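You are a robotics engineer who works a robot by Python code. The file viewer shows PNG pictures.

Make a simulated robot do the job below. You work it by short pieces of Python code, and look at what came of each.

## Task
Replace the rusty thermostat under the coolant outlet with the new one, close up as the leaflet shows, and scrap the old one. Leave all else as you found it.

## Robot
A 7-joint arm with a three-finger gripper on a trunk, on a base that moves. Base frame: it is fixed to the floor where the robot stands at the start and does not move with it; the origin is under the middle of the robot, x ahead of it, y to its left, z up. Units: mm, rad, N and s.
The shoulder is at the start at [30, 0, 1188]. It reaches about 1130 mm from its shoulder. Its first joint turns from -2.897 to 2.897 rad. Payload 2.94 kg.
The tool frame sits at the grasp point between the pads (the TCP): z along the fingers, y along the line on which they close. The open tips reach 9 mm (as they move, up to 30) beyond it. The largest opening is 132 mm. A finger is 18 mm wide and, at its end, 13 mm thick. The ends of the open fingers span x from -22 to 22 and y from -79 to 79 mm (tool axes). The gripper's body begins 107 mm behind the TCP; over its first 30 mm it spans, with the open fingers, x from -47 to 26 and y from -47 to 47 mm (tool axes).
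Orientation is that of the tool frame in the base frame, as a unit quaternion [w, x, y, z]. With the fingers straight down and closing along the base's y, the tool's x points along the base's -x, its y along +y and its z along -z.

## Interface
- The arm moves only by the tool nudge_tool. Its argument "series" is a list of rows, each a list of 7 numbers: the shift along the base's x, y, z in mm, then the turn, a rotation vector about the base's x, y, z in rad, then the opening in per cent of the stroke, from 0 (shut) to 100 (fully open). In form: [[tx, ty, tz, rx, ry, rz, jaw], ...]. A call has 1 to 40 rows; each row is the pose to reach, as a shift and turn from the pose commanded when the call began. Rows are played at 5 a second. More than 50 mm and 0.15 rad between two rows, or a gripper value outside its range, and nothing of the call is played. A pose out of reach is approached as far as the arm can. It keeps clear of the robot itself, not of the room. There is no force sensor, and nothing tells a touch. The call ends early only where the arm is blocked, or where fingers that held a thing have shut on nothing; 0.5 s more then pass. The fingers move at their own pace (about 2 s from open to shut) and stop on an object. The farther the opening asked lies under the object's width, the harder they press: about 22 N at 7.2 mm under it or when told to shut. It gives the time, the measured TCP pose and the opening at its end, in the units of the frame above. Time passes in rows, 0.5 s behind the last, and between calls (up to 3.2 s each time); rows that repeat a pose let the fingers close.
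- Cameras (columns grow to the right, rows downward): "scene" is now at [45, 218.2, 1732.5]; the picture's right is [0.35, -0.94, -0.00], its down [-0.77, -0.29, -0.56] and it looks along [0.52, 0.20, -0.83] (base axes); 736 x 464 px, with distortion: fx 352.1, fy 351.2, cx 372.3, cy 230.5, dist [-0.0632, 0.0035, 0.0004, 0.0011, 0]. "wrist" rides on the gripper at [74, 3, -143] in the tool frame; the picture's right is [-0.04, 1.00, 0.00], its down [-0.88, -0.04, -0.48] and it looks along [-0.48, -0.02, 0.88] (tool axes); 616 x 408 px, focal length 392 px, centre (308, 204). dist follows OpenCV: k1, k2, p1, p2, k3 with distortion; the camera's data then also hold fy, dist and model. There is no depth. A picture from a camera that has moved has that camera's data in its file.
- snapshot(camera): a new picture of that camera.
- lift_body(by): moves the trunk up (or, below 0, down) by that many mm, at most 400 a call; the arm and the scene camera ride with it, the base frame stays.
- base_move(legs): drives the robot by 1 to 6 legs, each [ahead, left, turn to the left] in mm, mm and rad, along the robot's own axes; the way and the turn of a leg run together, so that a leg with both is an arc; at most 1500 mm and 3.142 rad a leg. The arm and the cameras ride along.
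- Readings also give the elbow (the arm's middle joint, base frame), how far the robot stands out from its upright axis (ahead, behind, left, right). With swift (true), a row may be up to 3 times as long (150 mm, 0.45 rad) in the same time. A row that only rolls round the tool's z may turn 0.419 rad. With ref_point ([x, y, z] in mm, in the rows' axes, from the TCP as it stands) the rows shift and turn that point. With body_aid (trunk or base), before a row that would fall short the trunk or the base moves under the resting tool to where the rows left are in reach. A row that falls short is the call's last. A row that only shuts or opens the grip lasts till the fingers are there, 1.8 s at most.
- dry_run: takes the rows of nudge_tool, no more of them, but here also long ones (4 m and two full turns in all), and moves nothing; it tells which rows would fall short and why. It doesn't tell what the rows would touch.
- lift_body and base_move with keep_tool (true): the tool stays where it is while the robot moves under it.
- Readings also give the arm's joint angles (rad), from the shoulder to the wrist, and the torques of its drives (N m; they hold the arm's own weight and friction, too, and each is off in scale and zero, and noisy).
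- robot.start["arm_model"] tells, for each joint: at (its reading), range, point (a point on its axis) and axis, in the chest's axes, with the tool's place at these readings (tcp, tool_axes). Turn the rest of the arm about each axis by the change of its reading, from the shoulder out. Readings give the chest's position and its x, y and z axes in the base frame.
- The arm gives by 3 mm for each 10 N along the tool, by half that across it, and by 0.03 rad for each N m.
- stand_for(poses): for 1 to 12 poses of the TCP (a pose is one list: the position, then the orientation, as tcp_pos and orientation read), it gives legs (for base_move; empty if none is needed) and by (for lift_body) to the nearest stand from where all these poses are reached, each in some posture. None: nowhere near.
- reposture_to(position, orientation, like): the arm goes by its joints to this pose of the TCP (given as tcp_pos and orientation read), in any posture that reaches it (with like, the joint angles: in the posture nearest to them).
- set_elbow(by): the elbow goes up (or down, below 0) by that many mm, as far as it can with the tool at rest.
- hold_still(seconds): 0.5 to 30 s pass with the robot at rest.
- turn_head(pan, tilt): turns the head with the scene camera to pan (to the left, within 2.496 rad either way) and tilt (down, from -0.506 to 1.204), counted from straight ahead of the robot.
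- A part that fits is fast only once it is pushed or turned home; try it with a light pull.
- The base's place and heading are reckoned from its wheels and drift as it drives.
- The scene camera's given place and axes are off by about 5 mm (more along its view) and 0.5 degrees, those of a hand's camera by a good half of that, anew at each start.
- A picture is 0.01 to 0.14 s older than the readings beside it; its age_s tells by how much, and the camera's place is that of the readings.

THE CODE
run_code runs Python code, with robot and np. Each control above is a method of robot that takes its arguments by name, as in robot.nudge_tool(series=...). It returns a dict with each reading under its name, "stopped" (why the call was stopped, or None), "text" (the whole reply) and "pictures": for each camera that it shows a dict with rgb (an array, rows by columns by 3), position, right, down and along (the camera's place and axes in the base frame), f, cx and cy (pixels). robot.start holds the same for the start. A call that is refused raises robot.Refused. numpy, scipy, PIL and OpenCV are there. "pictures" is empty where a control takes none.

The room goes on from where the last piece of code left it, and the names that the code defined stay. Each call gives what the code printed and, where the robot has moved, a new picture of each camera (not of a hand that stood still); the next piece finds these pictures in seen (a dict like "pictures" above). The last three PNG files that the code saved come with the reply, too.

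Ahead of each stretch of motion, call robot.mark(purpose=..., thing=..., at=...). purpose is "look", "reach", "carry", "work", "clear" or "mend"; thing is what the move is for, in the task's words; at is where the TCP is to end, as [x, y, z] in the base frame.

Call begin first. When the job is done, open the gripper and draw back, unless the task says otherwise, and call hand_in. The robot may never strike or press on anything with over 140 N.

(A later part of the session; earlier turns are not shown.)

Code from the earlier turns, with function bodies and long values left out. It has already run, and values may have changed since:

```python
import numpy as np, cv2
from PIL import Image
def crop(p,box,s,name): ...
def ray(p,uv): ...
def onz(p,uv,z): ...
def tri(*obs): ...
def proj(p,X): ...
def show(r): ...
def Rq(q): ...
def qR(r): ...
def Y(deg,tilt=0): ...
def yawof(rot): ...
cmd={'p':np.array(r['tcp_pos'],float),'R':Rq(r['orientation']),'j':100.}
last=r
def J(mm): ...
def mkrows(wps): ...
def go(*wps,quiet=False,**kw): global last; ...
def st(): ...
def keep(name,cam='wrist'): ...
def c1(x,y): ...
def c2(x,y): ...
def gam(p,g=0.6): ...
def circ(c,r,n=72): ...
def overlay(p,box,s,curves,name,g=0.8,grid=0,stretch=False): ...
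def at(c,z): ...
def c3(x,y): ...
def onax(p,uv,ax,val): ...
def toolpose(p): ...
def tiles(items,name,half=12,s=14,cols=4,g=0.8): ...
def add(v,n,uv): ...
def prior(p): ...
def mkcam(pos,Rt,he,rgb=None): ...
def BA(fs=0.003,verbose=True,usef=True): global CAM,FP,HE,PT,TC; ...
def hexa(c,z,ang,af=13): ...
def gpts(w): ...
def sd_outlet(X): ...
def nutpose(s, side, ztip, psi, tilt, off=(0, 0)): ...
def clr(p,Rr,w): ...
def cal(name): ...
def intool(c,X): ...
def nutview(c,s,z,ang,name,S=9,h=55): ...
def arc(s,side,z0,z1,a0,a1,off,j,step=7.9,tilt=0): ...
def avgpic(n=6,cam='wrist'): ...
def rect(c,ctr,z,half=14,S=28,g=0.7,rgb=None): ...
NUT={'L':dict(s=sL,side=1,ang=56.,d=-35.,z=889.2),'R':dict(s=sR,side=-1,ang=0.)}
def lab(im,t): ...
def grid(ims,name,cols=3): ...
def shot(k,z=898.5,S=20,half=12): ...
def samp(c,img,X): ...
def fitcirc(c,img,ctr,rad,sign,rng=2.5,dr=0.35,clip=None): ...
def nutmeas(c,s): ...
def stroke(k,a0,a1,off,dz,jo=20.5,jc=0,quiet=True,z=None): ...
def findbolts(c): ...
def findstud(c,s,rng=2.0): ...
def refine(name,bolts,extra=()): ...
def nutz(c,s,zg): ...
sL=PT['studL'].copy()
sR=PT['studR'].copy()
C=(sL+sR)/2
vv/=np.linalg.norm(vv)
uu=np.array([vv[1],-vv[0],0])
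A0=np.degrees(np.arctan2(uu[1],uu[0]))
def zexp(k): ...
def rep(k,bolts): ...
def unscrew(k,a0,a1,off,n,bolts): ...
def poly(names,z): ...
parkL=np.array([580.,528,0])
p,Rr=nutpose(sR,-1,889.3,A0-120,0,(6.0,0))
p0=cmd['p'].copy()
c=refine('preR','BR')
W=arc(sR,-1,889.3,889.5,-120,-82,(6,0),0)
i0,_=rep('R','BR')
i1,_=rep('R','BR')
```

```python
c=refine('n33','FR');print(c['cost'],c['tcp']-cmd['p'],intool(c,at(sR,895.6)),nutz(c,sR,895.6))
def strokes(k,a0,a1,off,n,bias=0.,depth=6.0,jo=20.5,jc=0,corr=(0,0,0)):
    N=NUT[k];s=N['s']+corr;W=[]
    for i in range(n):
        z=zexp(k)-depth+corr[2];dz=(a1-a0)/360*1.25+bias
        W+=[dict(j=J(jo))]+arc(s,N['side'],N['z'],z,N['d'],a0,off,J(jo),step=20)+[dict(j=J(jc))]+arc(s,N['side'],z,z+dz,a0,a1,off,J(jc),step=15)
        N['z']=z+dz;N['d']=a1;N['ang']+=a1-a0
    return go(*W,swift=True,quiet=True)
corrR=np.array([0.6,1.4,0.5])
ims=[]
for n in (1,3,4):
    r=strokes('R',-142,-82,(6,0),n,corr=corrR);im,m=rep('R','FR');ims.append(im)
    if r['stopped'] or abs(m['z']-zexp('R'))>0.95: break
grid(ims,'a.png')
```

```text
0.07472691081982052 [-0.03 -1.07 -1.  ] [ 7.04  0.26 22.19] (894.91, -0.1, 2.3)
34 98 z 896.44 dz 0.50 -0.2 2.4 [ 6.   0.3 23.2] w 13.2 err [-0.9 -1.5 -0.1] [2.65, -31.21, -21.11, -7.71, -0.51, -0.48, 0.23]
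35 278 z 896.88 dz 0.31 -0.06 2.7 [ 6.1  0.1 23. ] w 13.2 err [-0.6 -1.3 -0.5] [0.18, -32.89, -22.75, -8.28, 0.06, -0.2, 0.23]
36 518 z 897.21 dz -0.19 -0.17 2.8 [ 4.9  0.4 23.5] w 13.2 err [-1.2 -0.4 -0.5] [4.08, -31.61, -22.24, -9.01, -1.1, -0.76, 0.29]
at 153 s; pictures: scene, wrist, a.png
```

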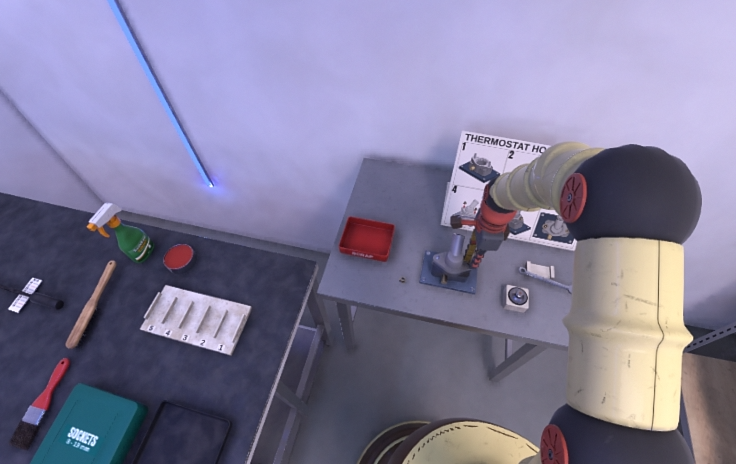

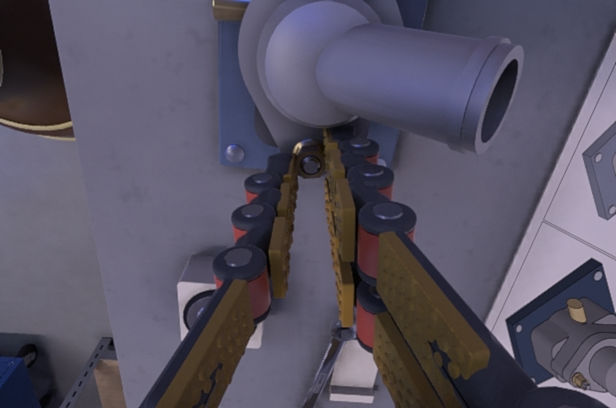

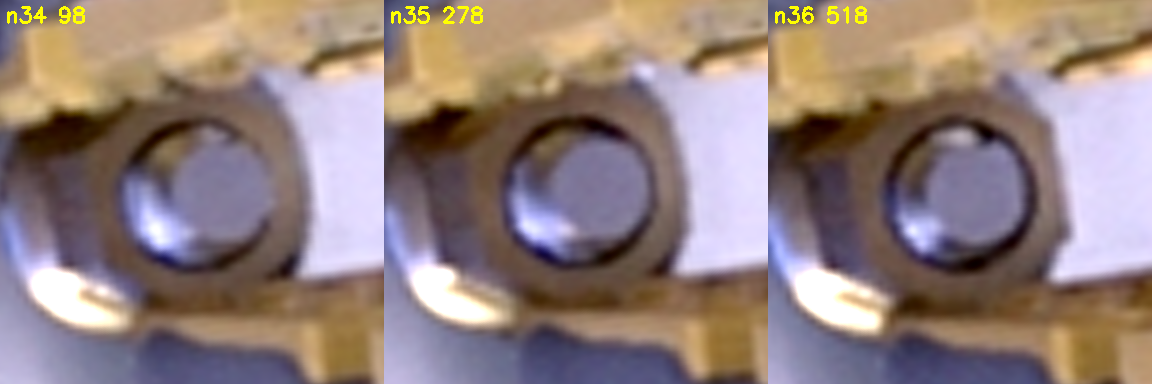

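```python
corrR=np.array([0.2,0.6,0.3])
ims=[]
for n in (4,4,4,4,4,1):
    r=strokes('R',-142,-82,(6,0),n,corr=corrR,bias=1.8 if n==1 else 0);im,m=rep('R','FR');ims.append(im)
    if r['stopped'] or abs(m['z']-zexp('R'))>1.1: break
grid(ims,'a.png')
```

```text
37 758 z 898.45 dz 0.22 -0.22 3.0 [ 6.9  0.3 22.5] w 13.2 err [-0.3 -1.5 -0.9] [2.42, -31.88, -18.86, -6.37, -0.48, 0.67, 0.17]
38 998 z 898.64 dz -0.43 -0.22 3.1 [ 5.9  0.2 23.8] w 13.2 err [-0.4 -0.5 -0.3] [2.81, -31.07, -20.61, -6.96, -0.68, 0.03, 0.15]
39 1238 z 899.12 dz -0.78 -0.0 3.2 [ 6.2  0.2 23.3] w 13.2 err [-0.3 -0.8 -1. ] [0.6, -34.23, -22.84, -8.02, -0.13, 0.18, 0.25]
40 1478 z 900.33 dz -0.40 0.09 3.3 [ 6.6  0.2 23.6] w 13.2 err [-0.2 -1.1 -0.4] [0.93, -32.48, -22.04, -6.82, 0.07, 0.46, 0.26]
41 1718 z 900.15 dz -1.42 -0.01 3.2 [ 6.6  0.2 24.3] w 13.2 err [-0.2 -1.2 -0.7] [2.27, -34.12, -22.81, -7.43, -0.63, 0.21, 0.24]
at 212 s; pictures: scene, wrist, a.png
```

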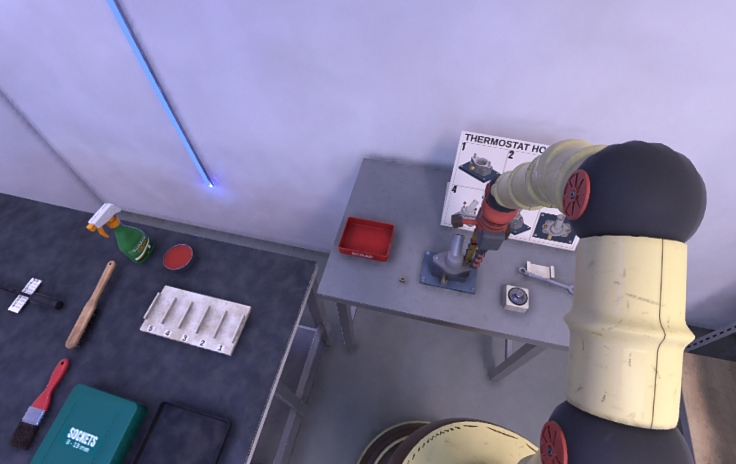

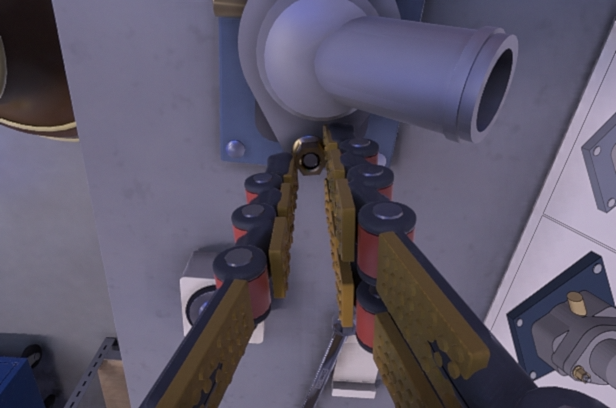

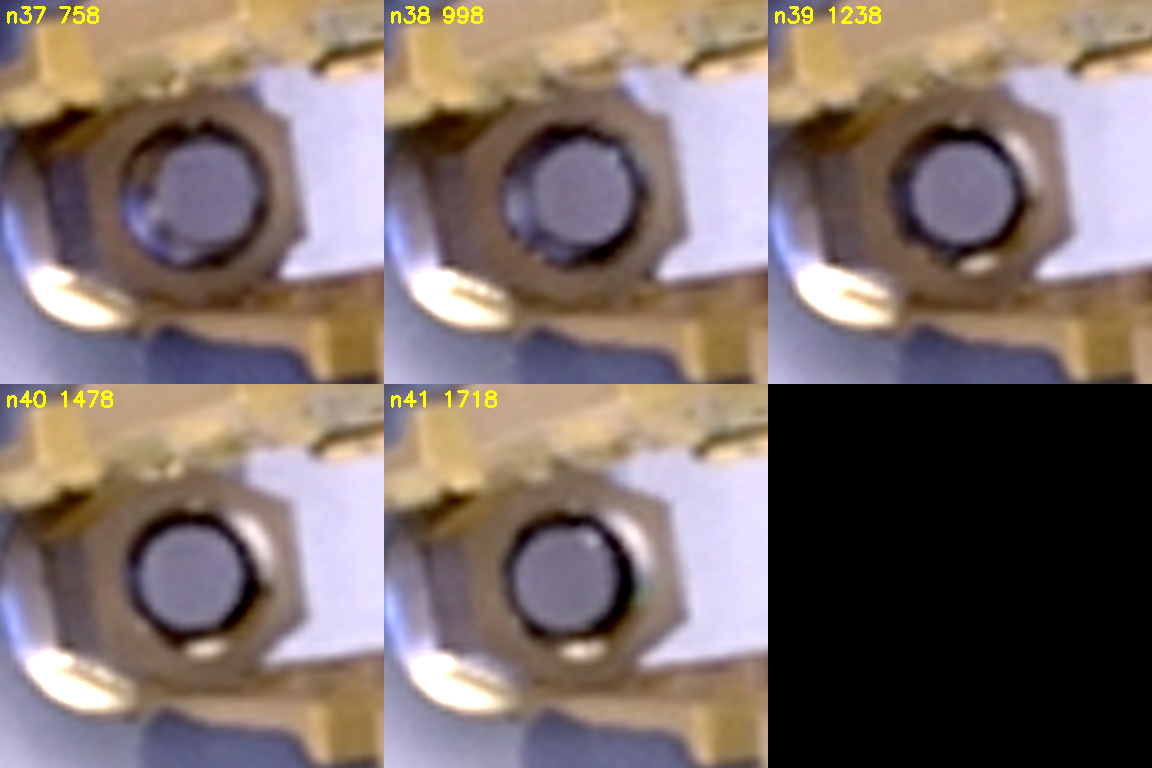

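```python
strokes('R',-142,-82,(6,0),1,corr=corrR)
strokes('R',-142,-82,(6,0),1,corr=corrR,bias=2.2,depth=6.3);im,m=rep('R','FR');grid([ims[-1],im],'a.png')
```

```text
42 1838 z 901.12 dz -0.86 -0.54 3.3 [ 6.1  0.8 25.5] w 13.2 err [-1.  -0.8 -0.8] [0.81, -31.16, -21.97, -7.87, -0.01, 0.17, 0.22]
at 218 s; pictures: scene, wrist, a.png
```

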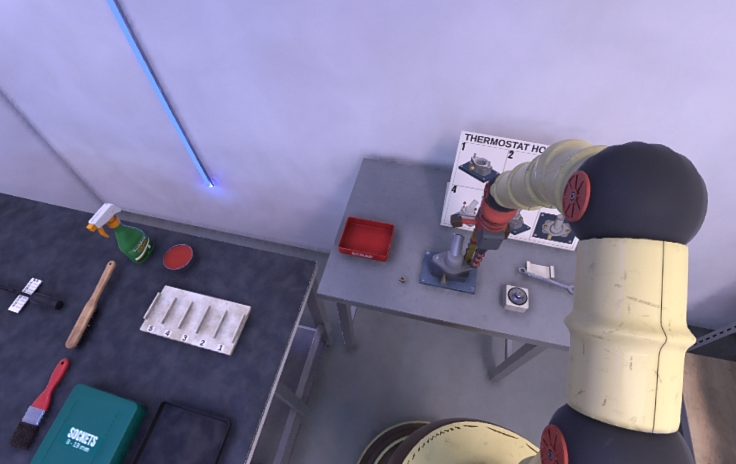

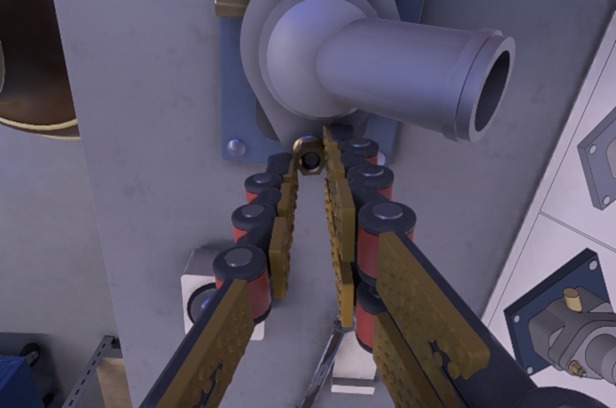

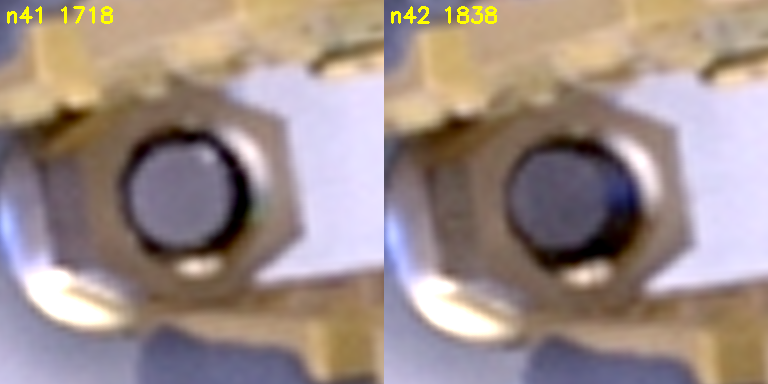

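```python
parkR=np.array([572.,292,0])
p,Rr=nutpose(parkR,-1,822.8,A0-82,0,(6,0))
robot.mark(purpose='carry',thing='right nut of the coolant outlet',at=p.tolist())
p0=cmd['p'].copy()
r=go(dict(p=p0+[0,0,4],v=2))
if r['tcp_pos'][2]-cmd['p'][2]>-2.6 and r['joint torques'][1]>-34.5:
    r=go(dict(p=p0+[0,0,18],v=6))
    c=cal('liftR');nutview(c,sR,910,None,'a.png',S=7)
    if r['gripper_width']>12:
        p0=cmd['p'].copy()
        go(dict(p=p0*0.6+at(p,p0[2])*0.4),dict(p=at(p0*0.15+p*0.85,p[2]+62)),dict(p=p+[0,0,28]),dict(p=p+[0,0,8]),dict(p=p,v=4))
        c=cal('setR');nutview(c,at(parkR,828),828,A0+8,'b.png',S=7)
```

```text
t 218.8 tcp [660.5, 356.8, 931.5] err [ 0.03 -0.44  0.02] ypr [-74.31  -0.43   0.19] w 13.2 
   q [-0.222, 0.349, 0.545, 1.602, -0.01, 0.639, 1.531] tau [0.82, -30.99, -21.79, -8.51, 0.1, 0.23, 0.24]
t 219.8 tcp [660.9, 356.8, 946.0] err [ 0.43 -0.44  0.52] ypr [-74.4   -0.34   0.12] w 13.2 
   q [-0.22, 0.33, 0.534, 1.606, -0.007, 0.665, 1.527] tau [2.02, -30.82, -22.61, -8.47, -0.18, -0.11, 0.2]
t 221.8 tcp [573.8, 284.4, 852.0] err [ 0.16 -1.83 -0.1 ] ypr [-74.31  -0.23  -0.11] w 13.2 
   q [-0.108, 0.293, 0.698, 1.777, -0.003, 0.37, 1.414] tau [1.24, -28.33, -19.42, -5.03, -0.29, -0.05, 0.16]
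at 222 s; pictures: scene, wrist, a.png, b.png
```

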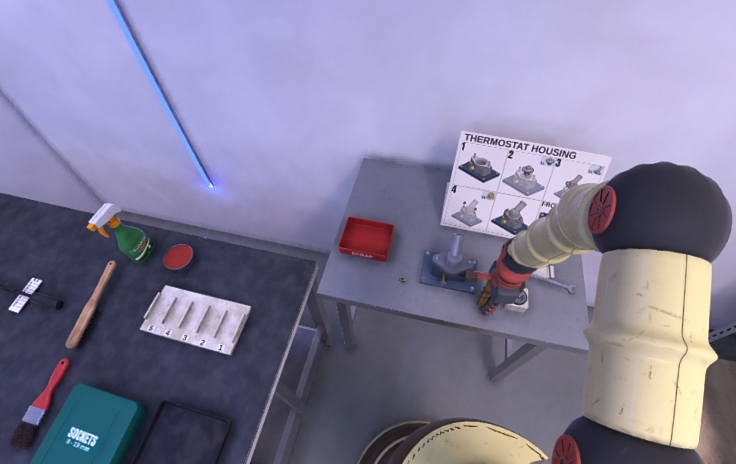

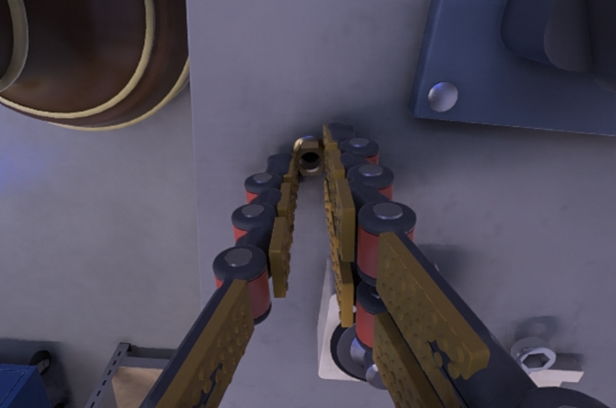

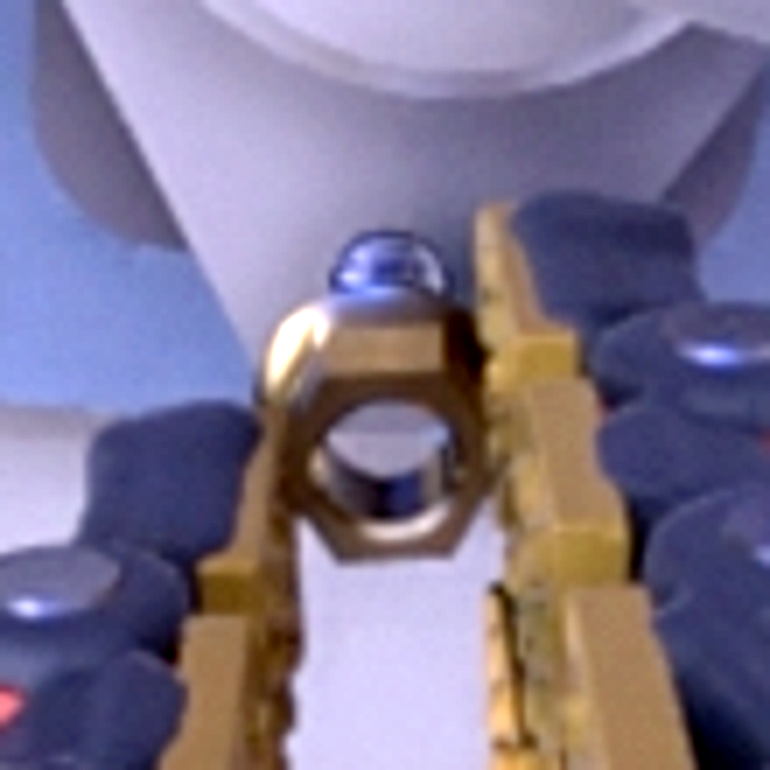

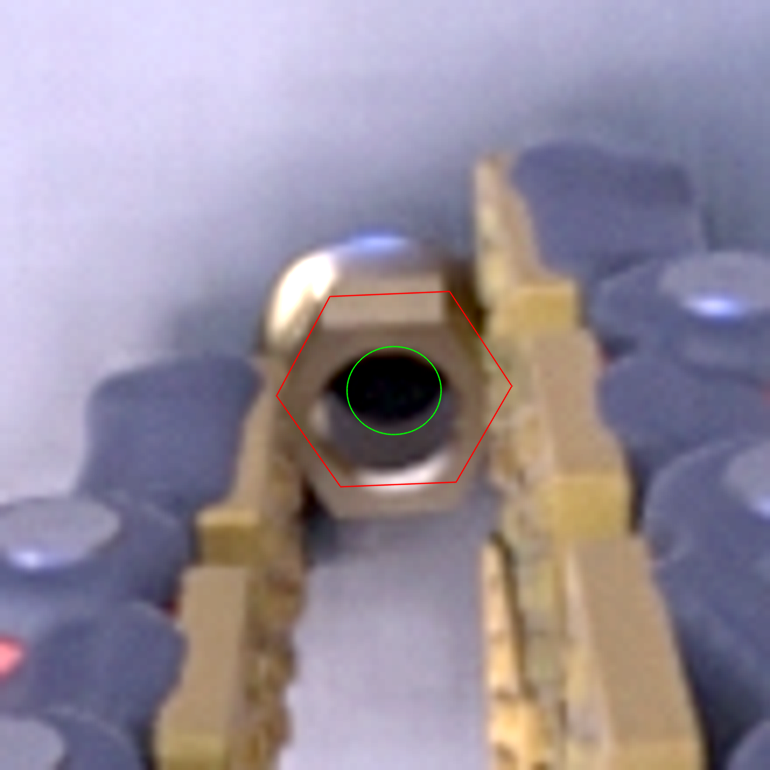

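```python
go(dict(p=cmd['p']-[0,0,1.3]),dict(j=J(21)))
c=cal('setR2')
def cyl(p0,ax,t,r):
    a=np.linspace(0,2*np.pi,73);e1=np.cross(ax,vv);return p0+ax*t+r*(np.outer(np.cos(a),vv)+np.outer(np.sin(a),e1))
def outlet_curves(z0=906,th=50,L=66,zt=915,rt=21.5):
    ax=uu*np.sin(np.radians(th))+np.array([0,0,np.cos(np.radians(th))])
    return [circ(at(C,884.5),25),circ(at(C,zt),rt),cyl(at(C,z0),ax,L,15),cyl(at(C,z0),ax,L-9,15),cyl(at(C,z0),ax,28,15)]
cur=outlet_curves()
overlay(CAM['n33'],(225,0,545,170),4,cur,'a.png',stretch=True)
i1=overlay(CAM['preR'],(170,0,420,160),4,cur,None,stretch=True)
i2=overlay(CAM['w2'],(220,70,470,260),4,cur,None,stretch=True)
Image.fromarray(np.vstack([i1,i2])).save('b.png')
nutview(c,at(parkR,828),828,A0+8,'c.png',S=7);
```

```text
t 222.7 tcp [573.6, 286.0, 852.0] err [-0.04 -0.23  1.2 ] ypr [-74.31  -0.32  -0.04] w 21.4 
   q [-0.11, 0.293, 0.698, 1.777, -0.007, 0.37, 1.417] tau [1.93, -28.34, -19.72, -4.8, -0.21, -0.11, 0.15]
at 223 s; pictures: scene, wrist, a.png, b.png, c.png
```

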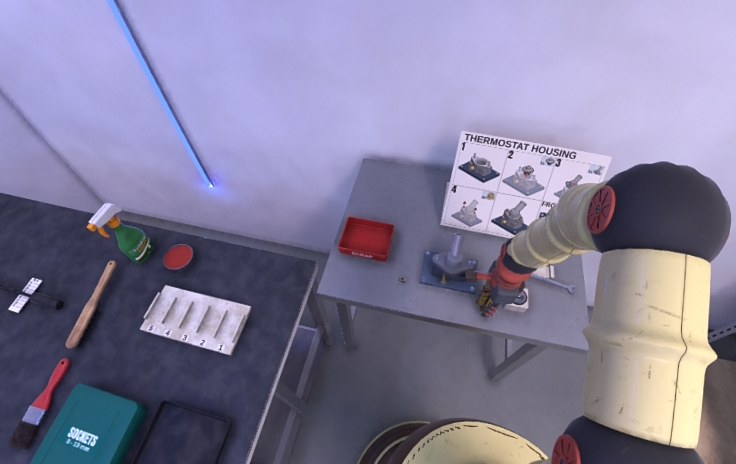

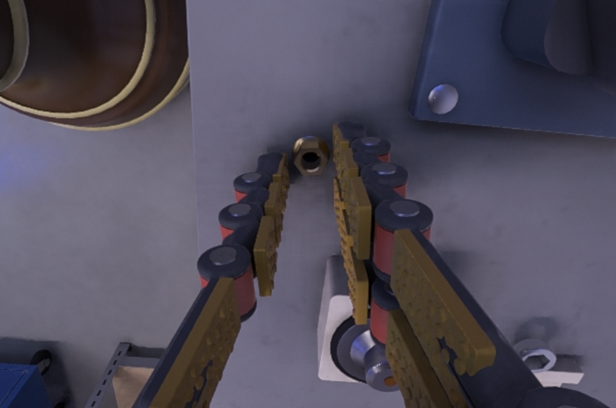

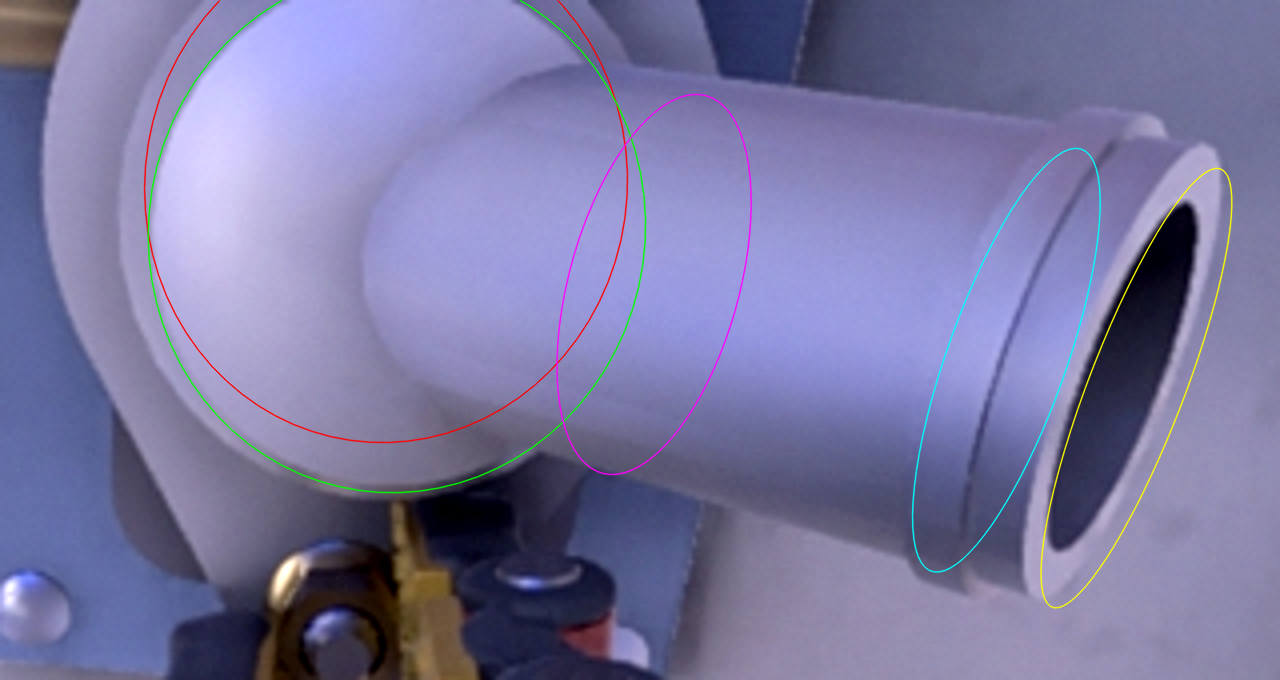

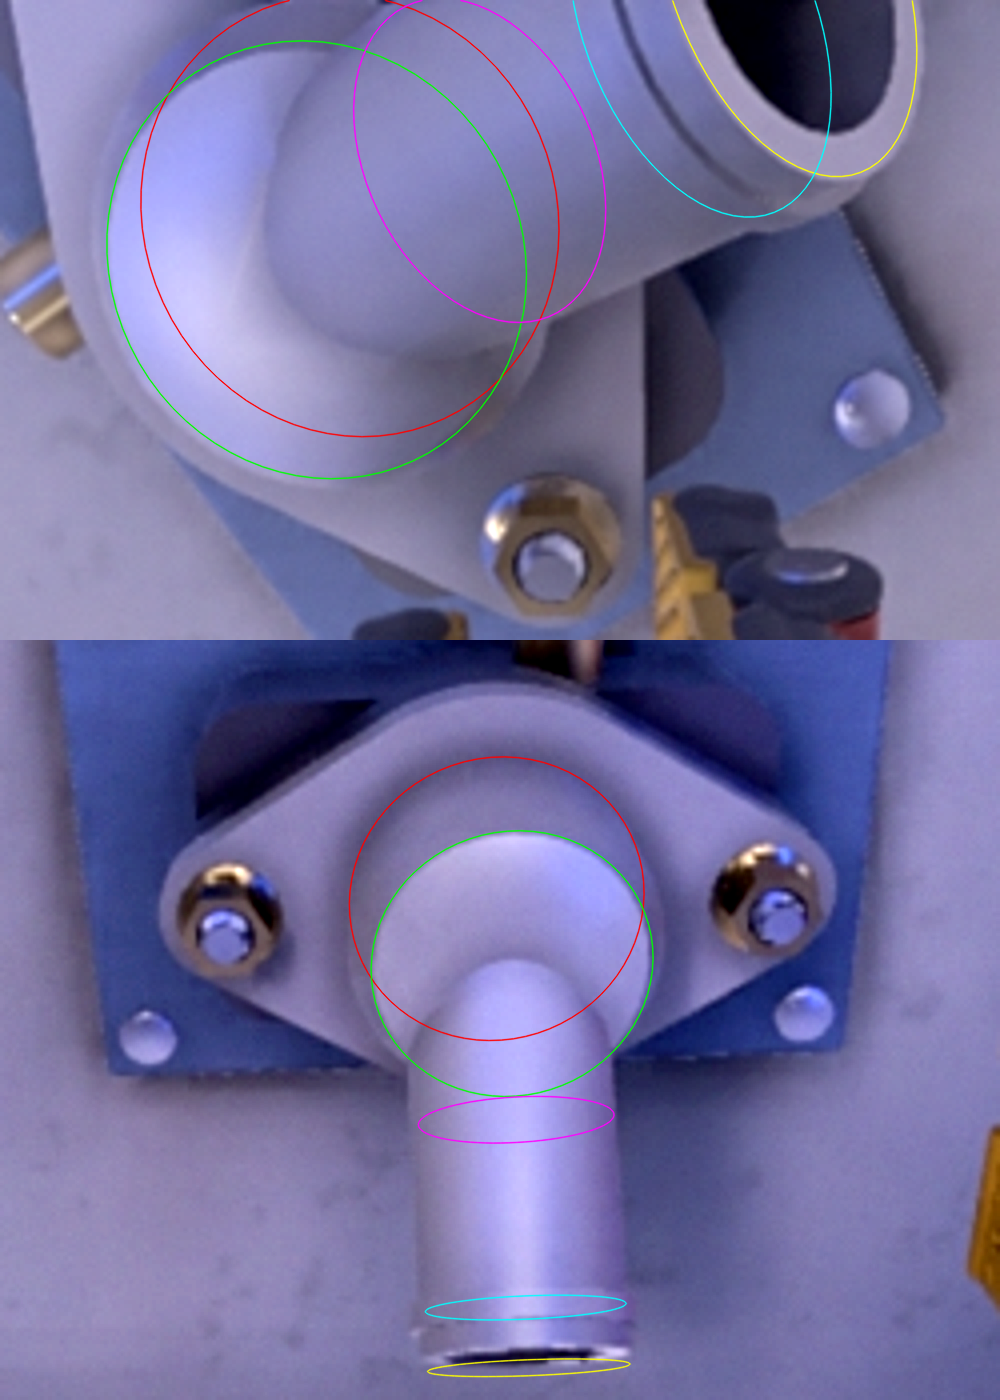

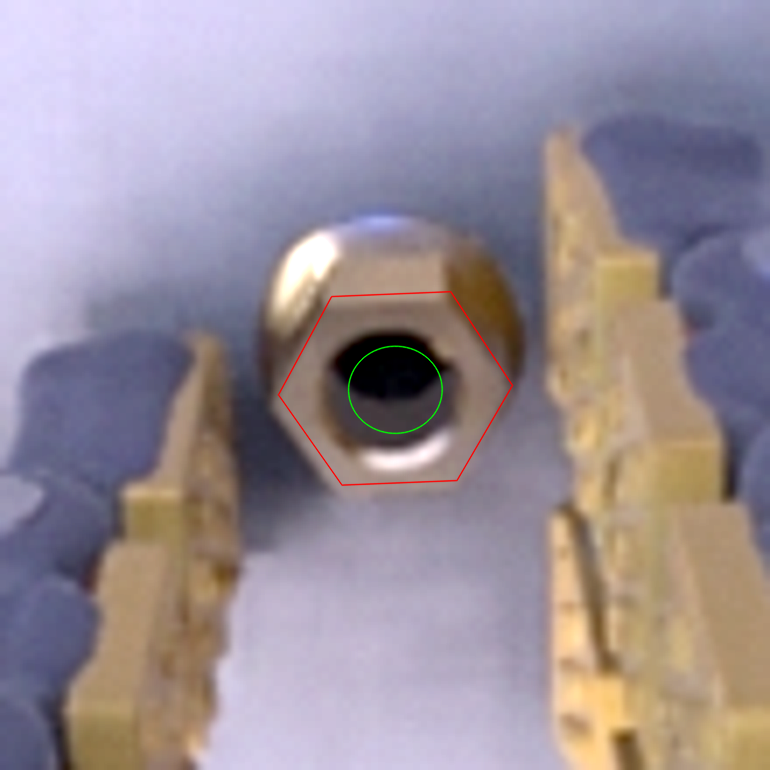

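```python
X,e=tri((CAM['w2'],(220+515/4-.5,70+(958-640)/4-.5)),(CAM['n33'],(225+363/4-.5,255/4-.5)));print((X-C)@uu,(X-C)@vv,X[2],e)
for k,n,pk in [('L','setL2',parkL),('R','setR2',parkR)]:
    rgb=np.asarray(CAM[n]['rgb'],float);X,q=fitcirc(CAM[n],rgb[...,0],at(pk,828),4.5,-1,rng=3);print(k,X,q);NUT[k]['park']=X
pg=at(C+30*uu,950.5)
robot.mark(purpose='reach',thing='coolant outlet',at=pg.tolist())
p0=cmd['p'].copy()
go(dict(p=p0+[0,0,20],v=20),dict(p=[580,300,930],R=Y(-58),j=J(30)),dict(p=[610,345,990],R=Y(-27),j=J(52)),dict(p=[660,395,1008],R=Y(-4)),dict(p=pg+[0,0,45],R=Y(A0)))
c=cal('preO');overlay(c,(158,0,458,300),4,outlet_curves(905,50,65),'a.png');
```

```text
-3.0721505609993276 0.022666200565224875 918.6386072275728 [0.16, 0.16]
L [578.06 527.18 828.  ] 5.8989259335390685
R [571.52 291.74 828.  ] 5.15474918440056
t 225.9 tcp [679.8, 410.5, 995.2] err [-2.42 -0.68 -0.3 ] ypr [ 7.8   0.13 -0.22] w 52.1 
   q [-0.3, 0.346, 0.466, 1.522, -0.005, 0.805, 0.173] tau [2.38, -31.97, -22.82, -9.6, -0.16, -0.2, 0.21]
at 226 s; pictures: scene, wrist, a.png
```

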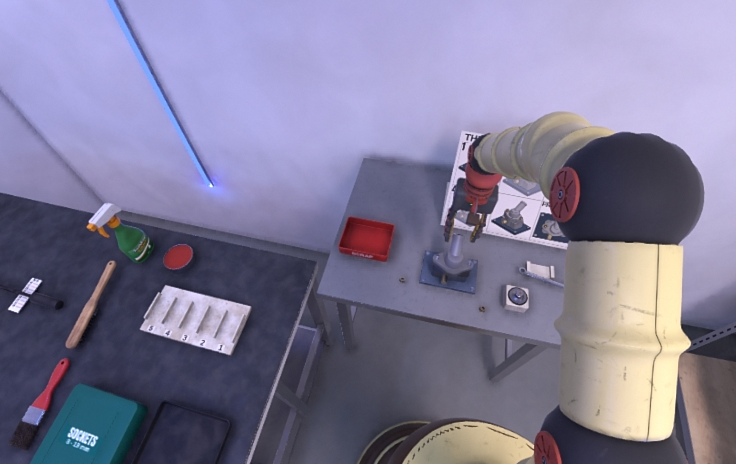

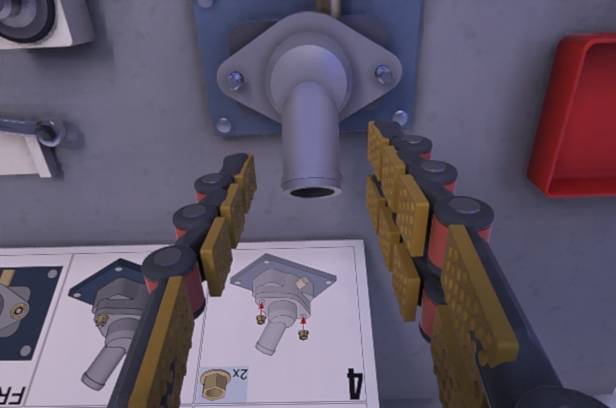

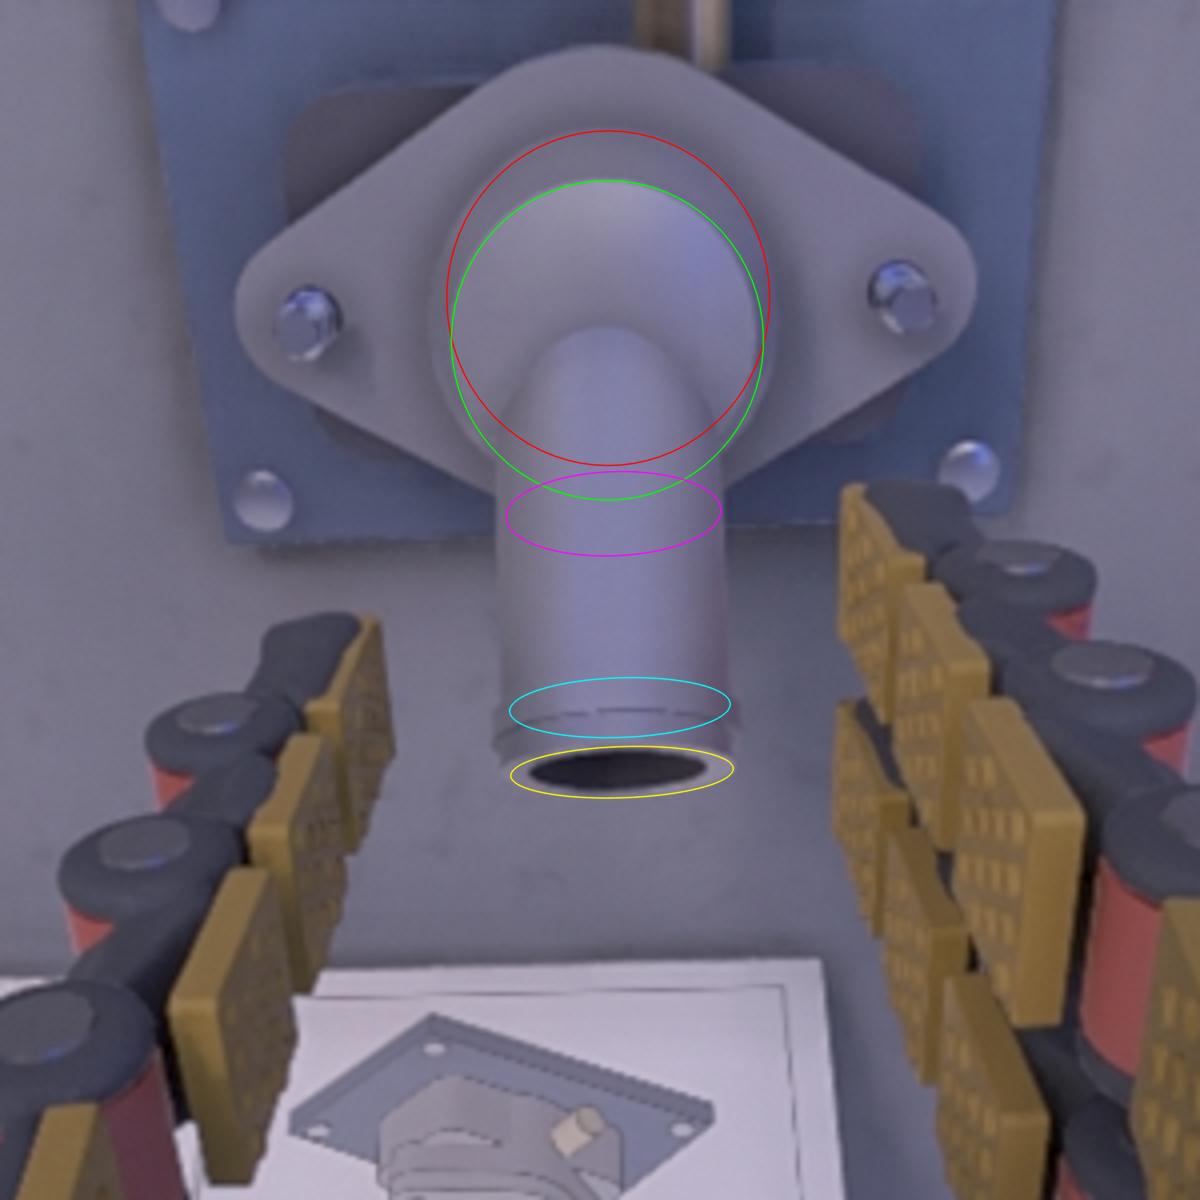

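```python
pg=at(C+30*uu,949.5)+[1.0,0.5,0]
go(dict(p=pg,j=J(44),v=16))
cal('O_open')
go(dict(j=J(20)))
cal('O_grip')
robot.mark(purpose='carry',thing='coolant outlet',at=[810,560,892])
go(dict(p=pg+[0,0,6],v=3))
cal('O_up6')
grid([overlay(CAM[n],(178,0,438,160),3,[],None,stretch=True) for n in ['O_open','O_grip','O_up6']],'a.png',2)
```

```text
t 227.0 tcp [682.5, 410.3, 951.1] err [-0.72 -1.38  1.6 ] ypr [7.8 0.  0. ] w 44.3 
   q [-0.297, 0.398, 0.501, 1.511, 0.0, 0.724, 0.166] tau [0.9, -33.06, -22.53, -8.57, -0.16, -0.18, 0.23]
t 227.9 tcp [682.3, 411.3, 949.6] err [-0.92 -0.38  0.1 ] ypr [ 7.8   0.01 -0.11] w 32.9 
   q [-0.298, 0.4, 0.501, 1.51, -0.002, 0.728, 0.169] tau [1.64, -33.6, -23.21, -8.7, -0.03, -0.05, 0.14]
t 228.8 tcp [682.7, 412.2, 955.0] err [-0.52  0.52 -0.5 ] ypr [ 7.8  -0.11 -0.12] w 32.9 
   q [-0.298, 0.41, 0.466, 1.532, -0.002, 0.728, 0.169] tau [1.58, -34.96, -22.42, -9.8, -0.1, -0.08, 0.09]
at 229 s; pictures: scene, wrist, a.png
```

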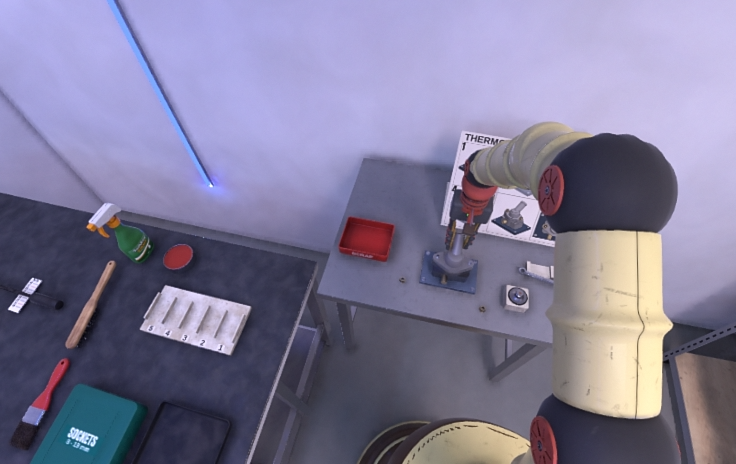

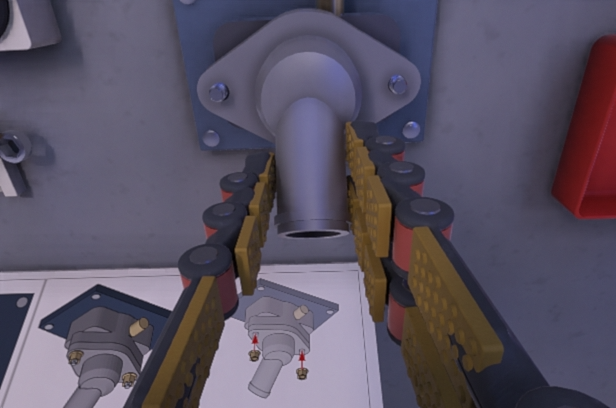

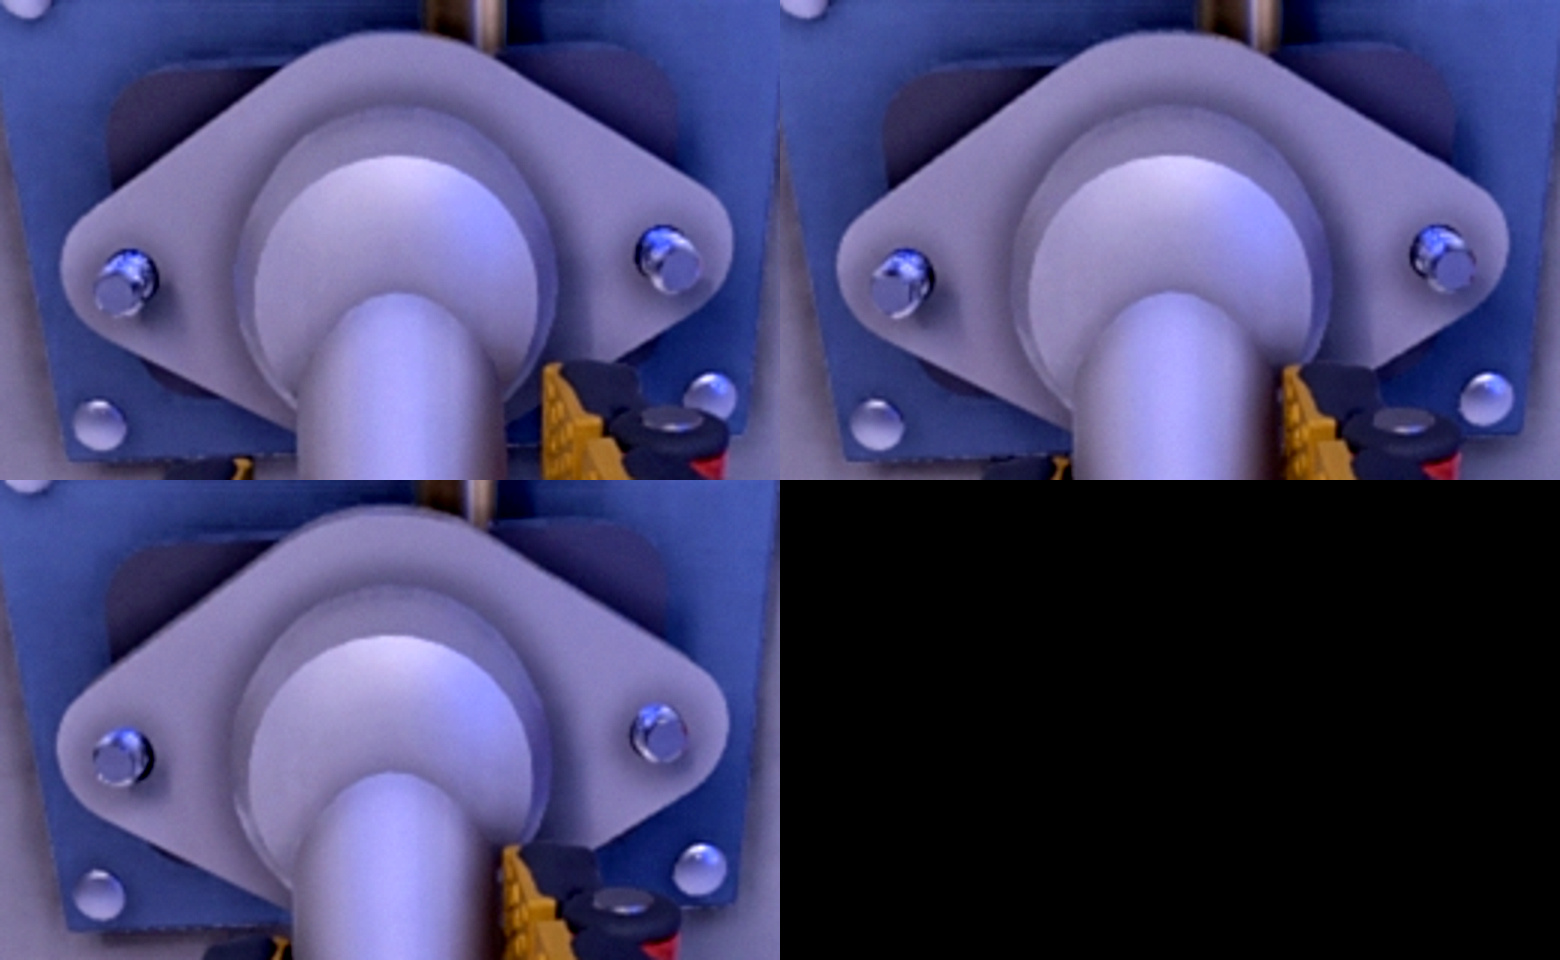

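```python
go(dict(p=pg+[0,0,30],v=6),dict(p=pg+[0,0,42],v=12))
cal('O_up42')
pO=np.array([808.,562,0])
if last['gripper_width']>30 and last['tcp_pos'][2]-cmd['p'][2]>-3:
    go(dict(p=at(pg*0.45+pO*0.55,pg[2]+42),v=35),dict(p=at(pg*0.08+pO*0.92,pg[2]+5),v=35),dict(p=at(pO,pg[2]-35),v=25))
    cal('O_pre')
grid([overlay(CAM[n],(178,0,438,160),3,[],None,stretch=True) for n in ['O_up42','O_pre']],'a.png',2)
```

```text
t 230.1 tcp [681.8, 409.8, 992.4] err [-1.42 -1.88  0.9 ] ypr [ 7.8  -0.11 -0.12] w 32.9 
   q [-0.297, 0.367, 0.44, 1.539, -0.002, 0.791, 0.168] tau [1.23, -33.53, -23.84, -9.79, -0.24, 0.0, 0.28]
t 232.5 tcp [807.2, 559.1, 914.4] err [-0.8 -2.9 -0.1] ypr [ 7.8  -0.11 -0.12] w 32.9 
   q [-0.435, 0.888, 0.276, 0.988, -0.002, 0.983, 0.304] tau [2.07, -45.07, -27.42, -10.86, -0.02, -0.02, 0.07]
at 233 s; pictures: scene, wrist, a.png
```

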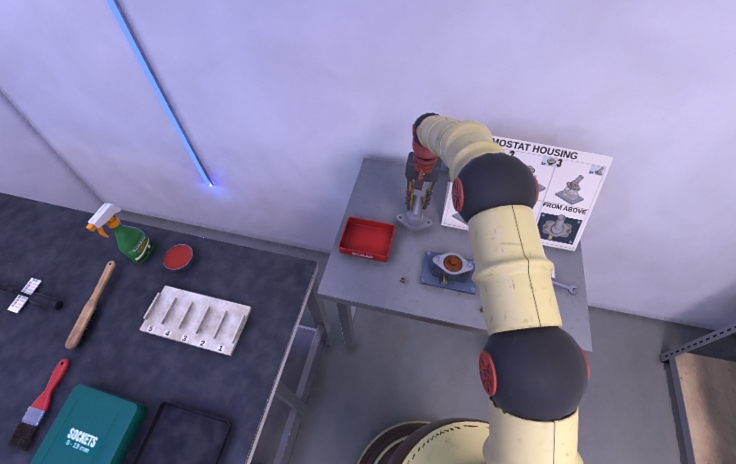

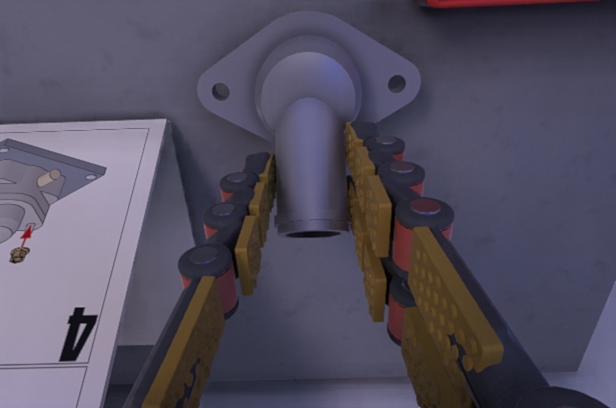

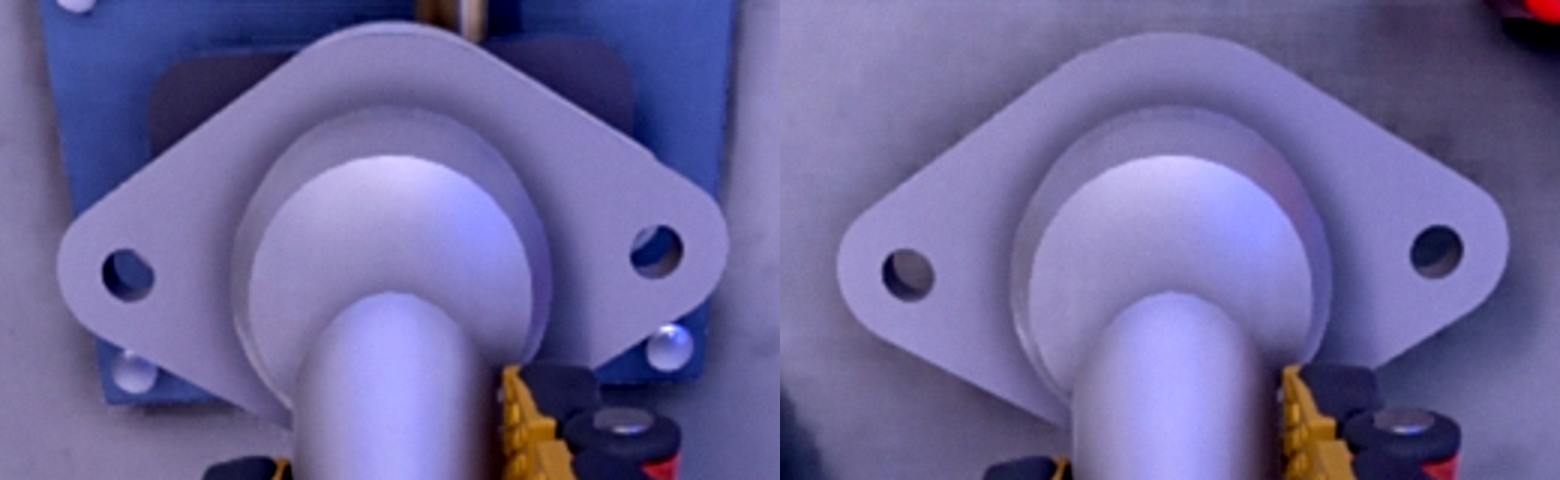

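```python
r=go(dict(p=at(pO,900),v=15),dict(p=at(pO,893),v=4))
tau0=np.array(r['joint torques'])
for z in (890.5,888.5,886.5):
    if r['joint torques'][1]>-42.8: break
    r=go(dict(p=at(pO,z)))
cal('O_down');
```

```text
t 233.7 tcp [807.6, 561.6, 892.1] err [-0.4 -0.4 -0.9] ypr [ 7.8  -0.11 -0.12] w 32.9 
   q [-0.435, 0.918, 0.283, 0.974, -0.002, 0.96, 0.305] tau [2.24, -45.79, -27.56, -11.07, -0.17, -0.05, 0.14]
t 234.1 tcp [807.6, 561.3, 891.7] err [-0.4 -0.7  1.2] ypr [ 7.8  -0.11 -0.12] w 32.9 
   q [-0.435, 0.92, 0.283, 0.974, -0.002, 0.96, 0.304] tau [2.25, -42.38, -25.18, -9.96, -0.17, -0.14, 0.18]
at 234 s; pictures: scene, wrist
```

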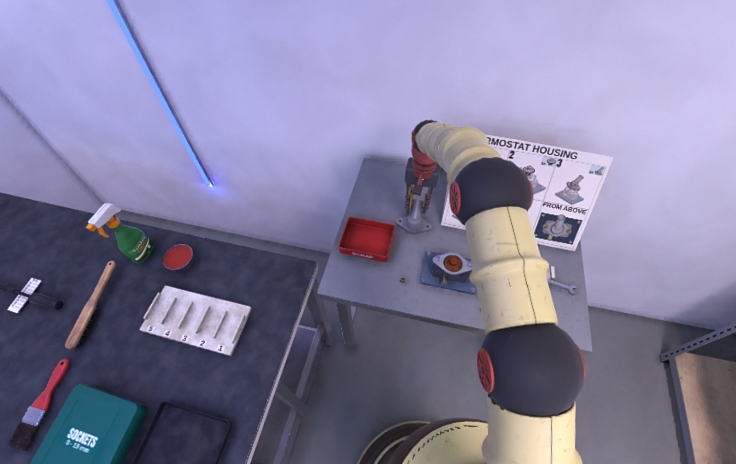

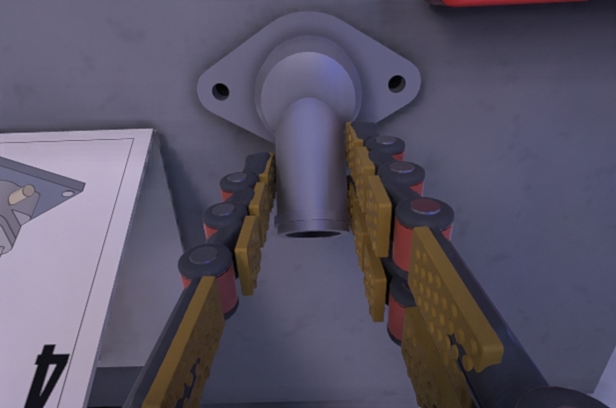

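```python
robot.mark(purpose='clear',thing='coolant outlet',at=at(pO,945).tolist())
go(dict(j=J(44)));cal('O_rel')
robot.mark(purpose='reach',thing='rusty thermostat',at=at(C,914).tolist())
go(dict(p=at(pO,915),v=25),dict(p=at(pO-5*uu,945)),dict(p=at(pO*0.7+C*0.3,965)),dict(p=at(C,960)))
c=cal('preT');c=refine('preT','FR FL BR');print(c['cost'],c['tcp']-cmd['p'])
overlay(c,(198,40,418,200),6,[circ(at(C,877),27),circ(at(C,897),6.5),circ(sL,3),circ(sR,3)],'a.png',stretch=True);
```

```text
t 235.1 tcp [807.8, 561.6, 888.8] err [-0.2 -0.4 -1.7] ypr [ 7.8   0.01 -0.11] w 44.0 
   q [-0.435, 0.925, 0.283, 0.97, -0.002, 0.96, 0.305] tau [1.48, -44.55, -26.61, -10.29, -0.31, -0.09, 0.25]
t 237.7 tcp [650.7, 405.3, 959.1] err [-1.8 -1.8 -0.9] ypr [ 7.8  -0.11 -0.12] w 44.0 
   q [-0.305, 0.33, 0.51, 1.606, -0.002, 0.693, 0.176] tau [1.56, -30.75, -22.17, -8.63, -0.18, -0.02, 0.22]
22.001273602557767 [-1.27 -1.67 -1.44]
at 238 s; pictures: scene, wrist, a.png
```

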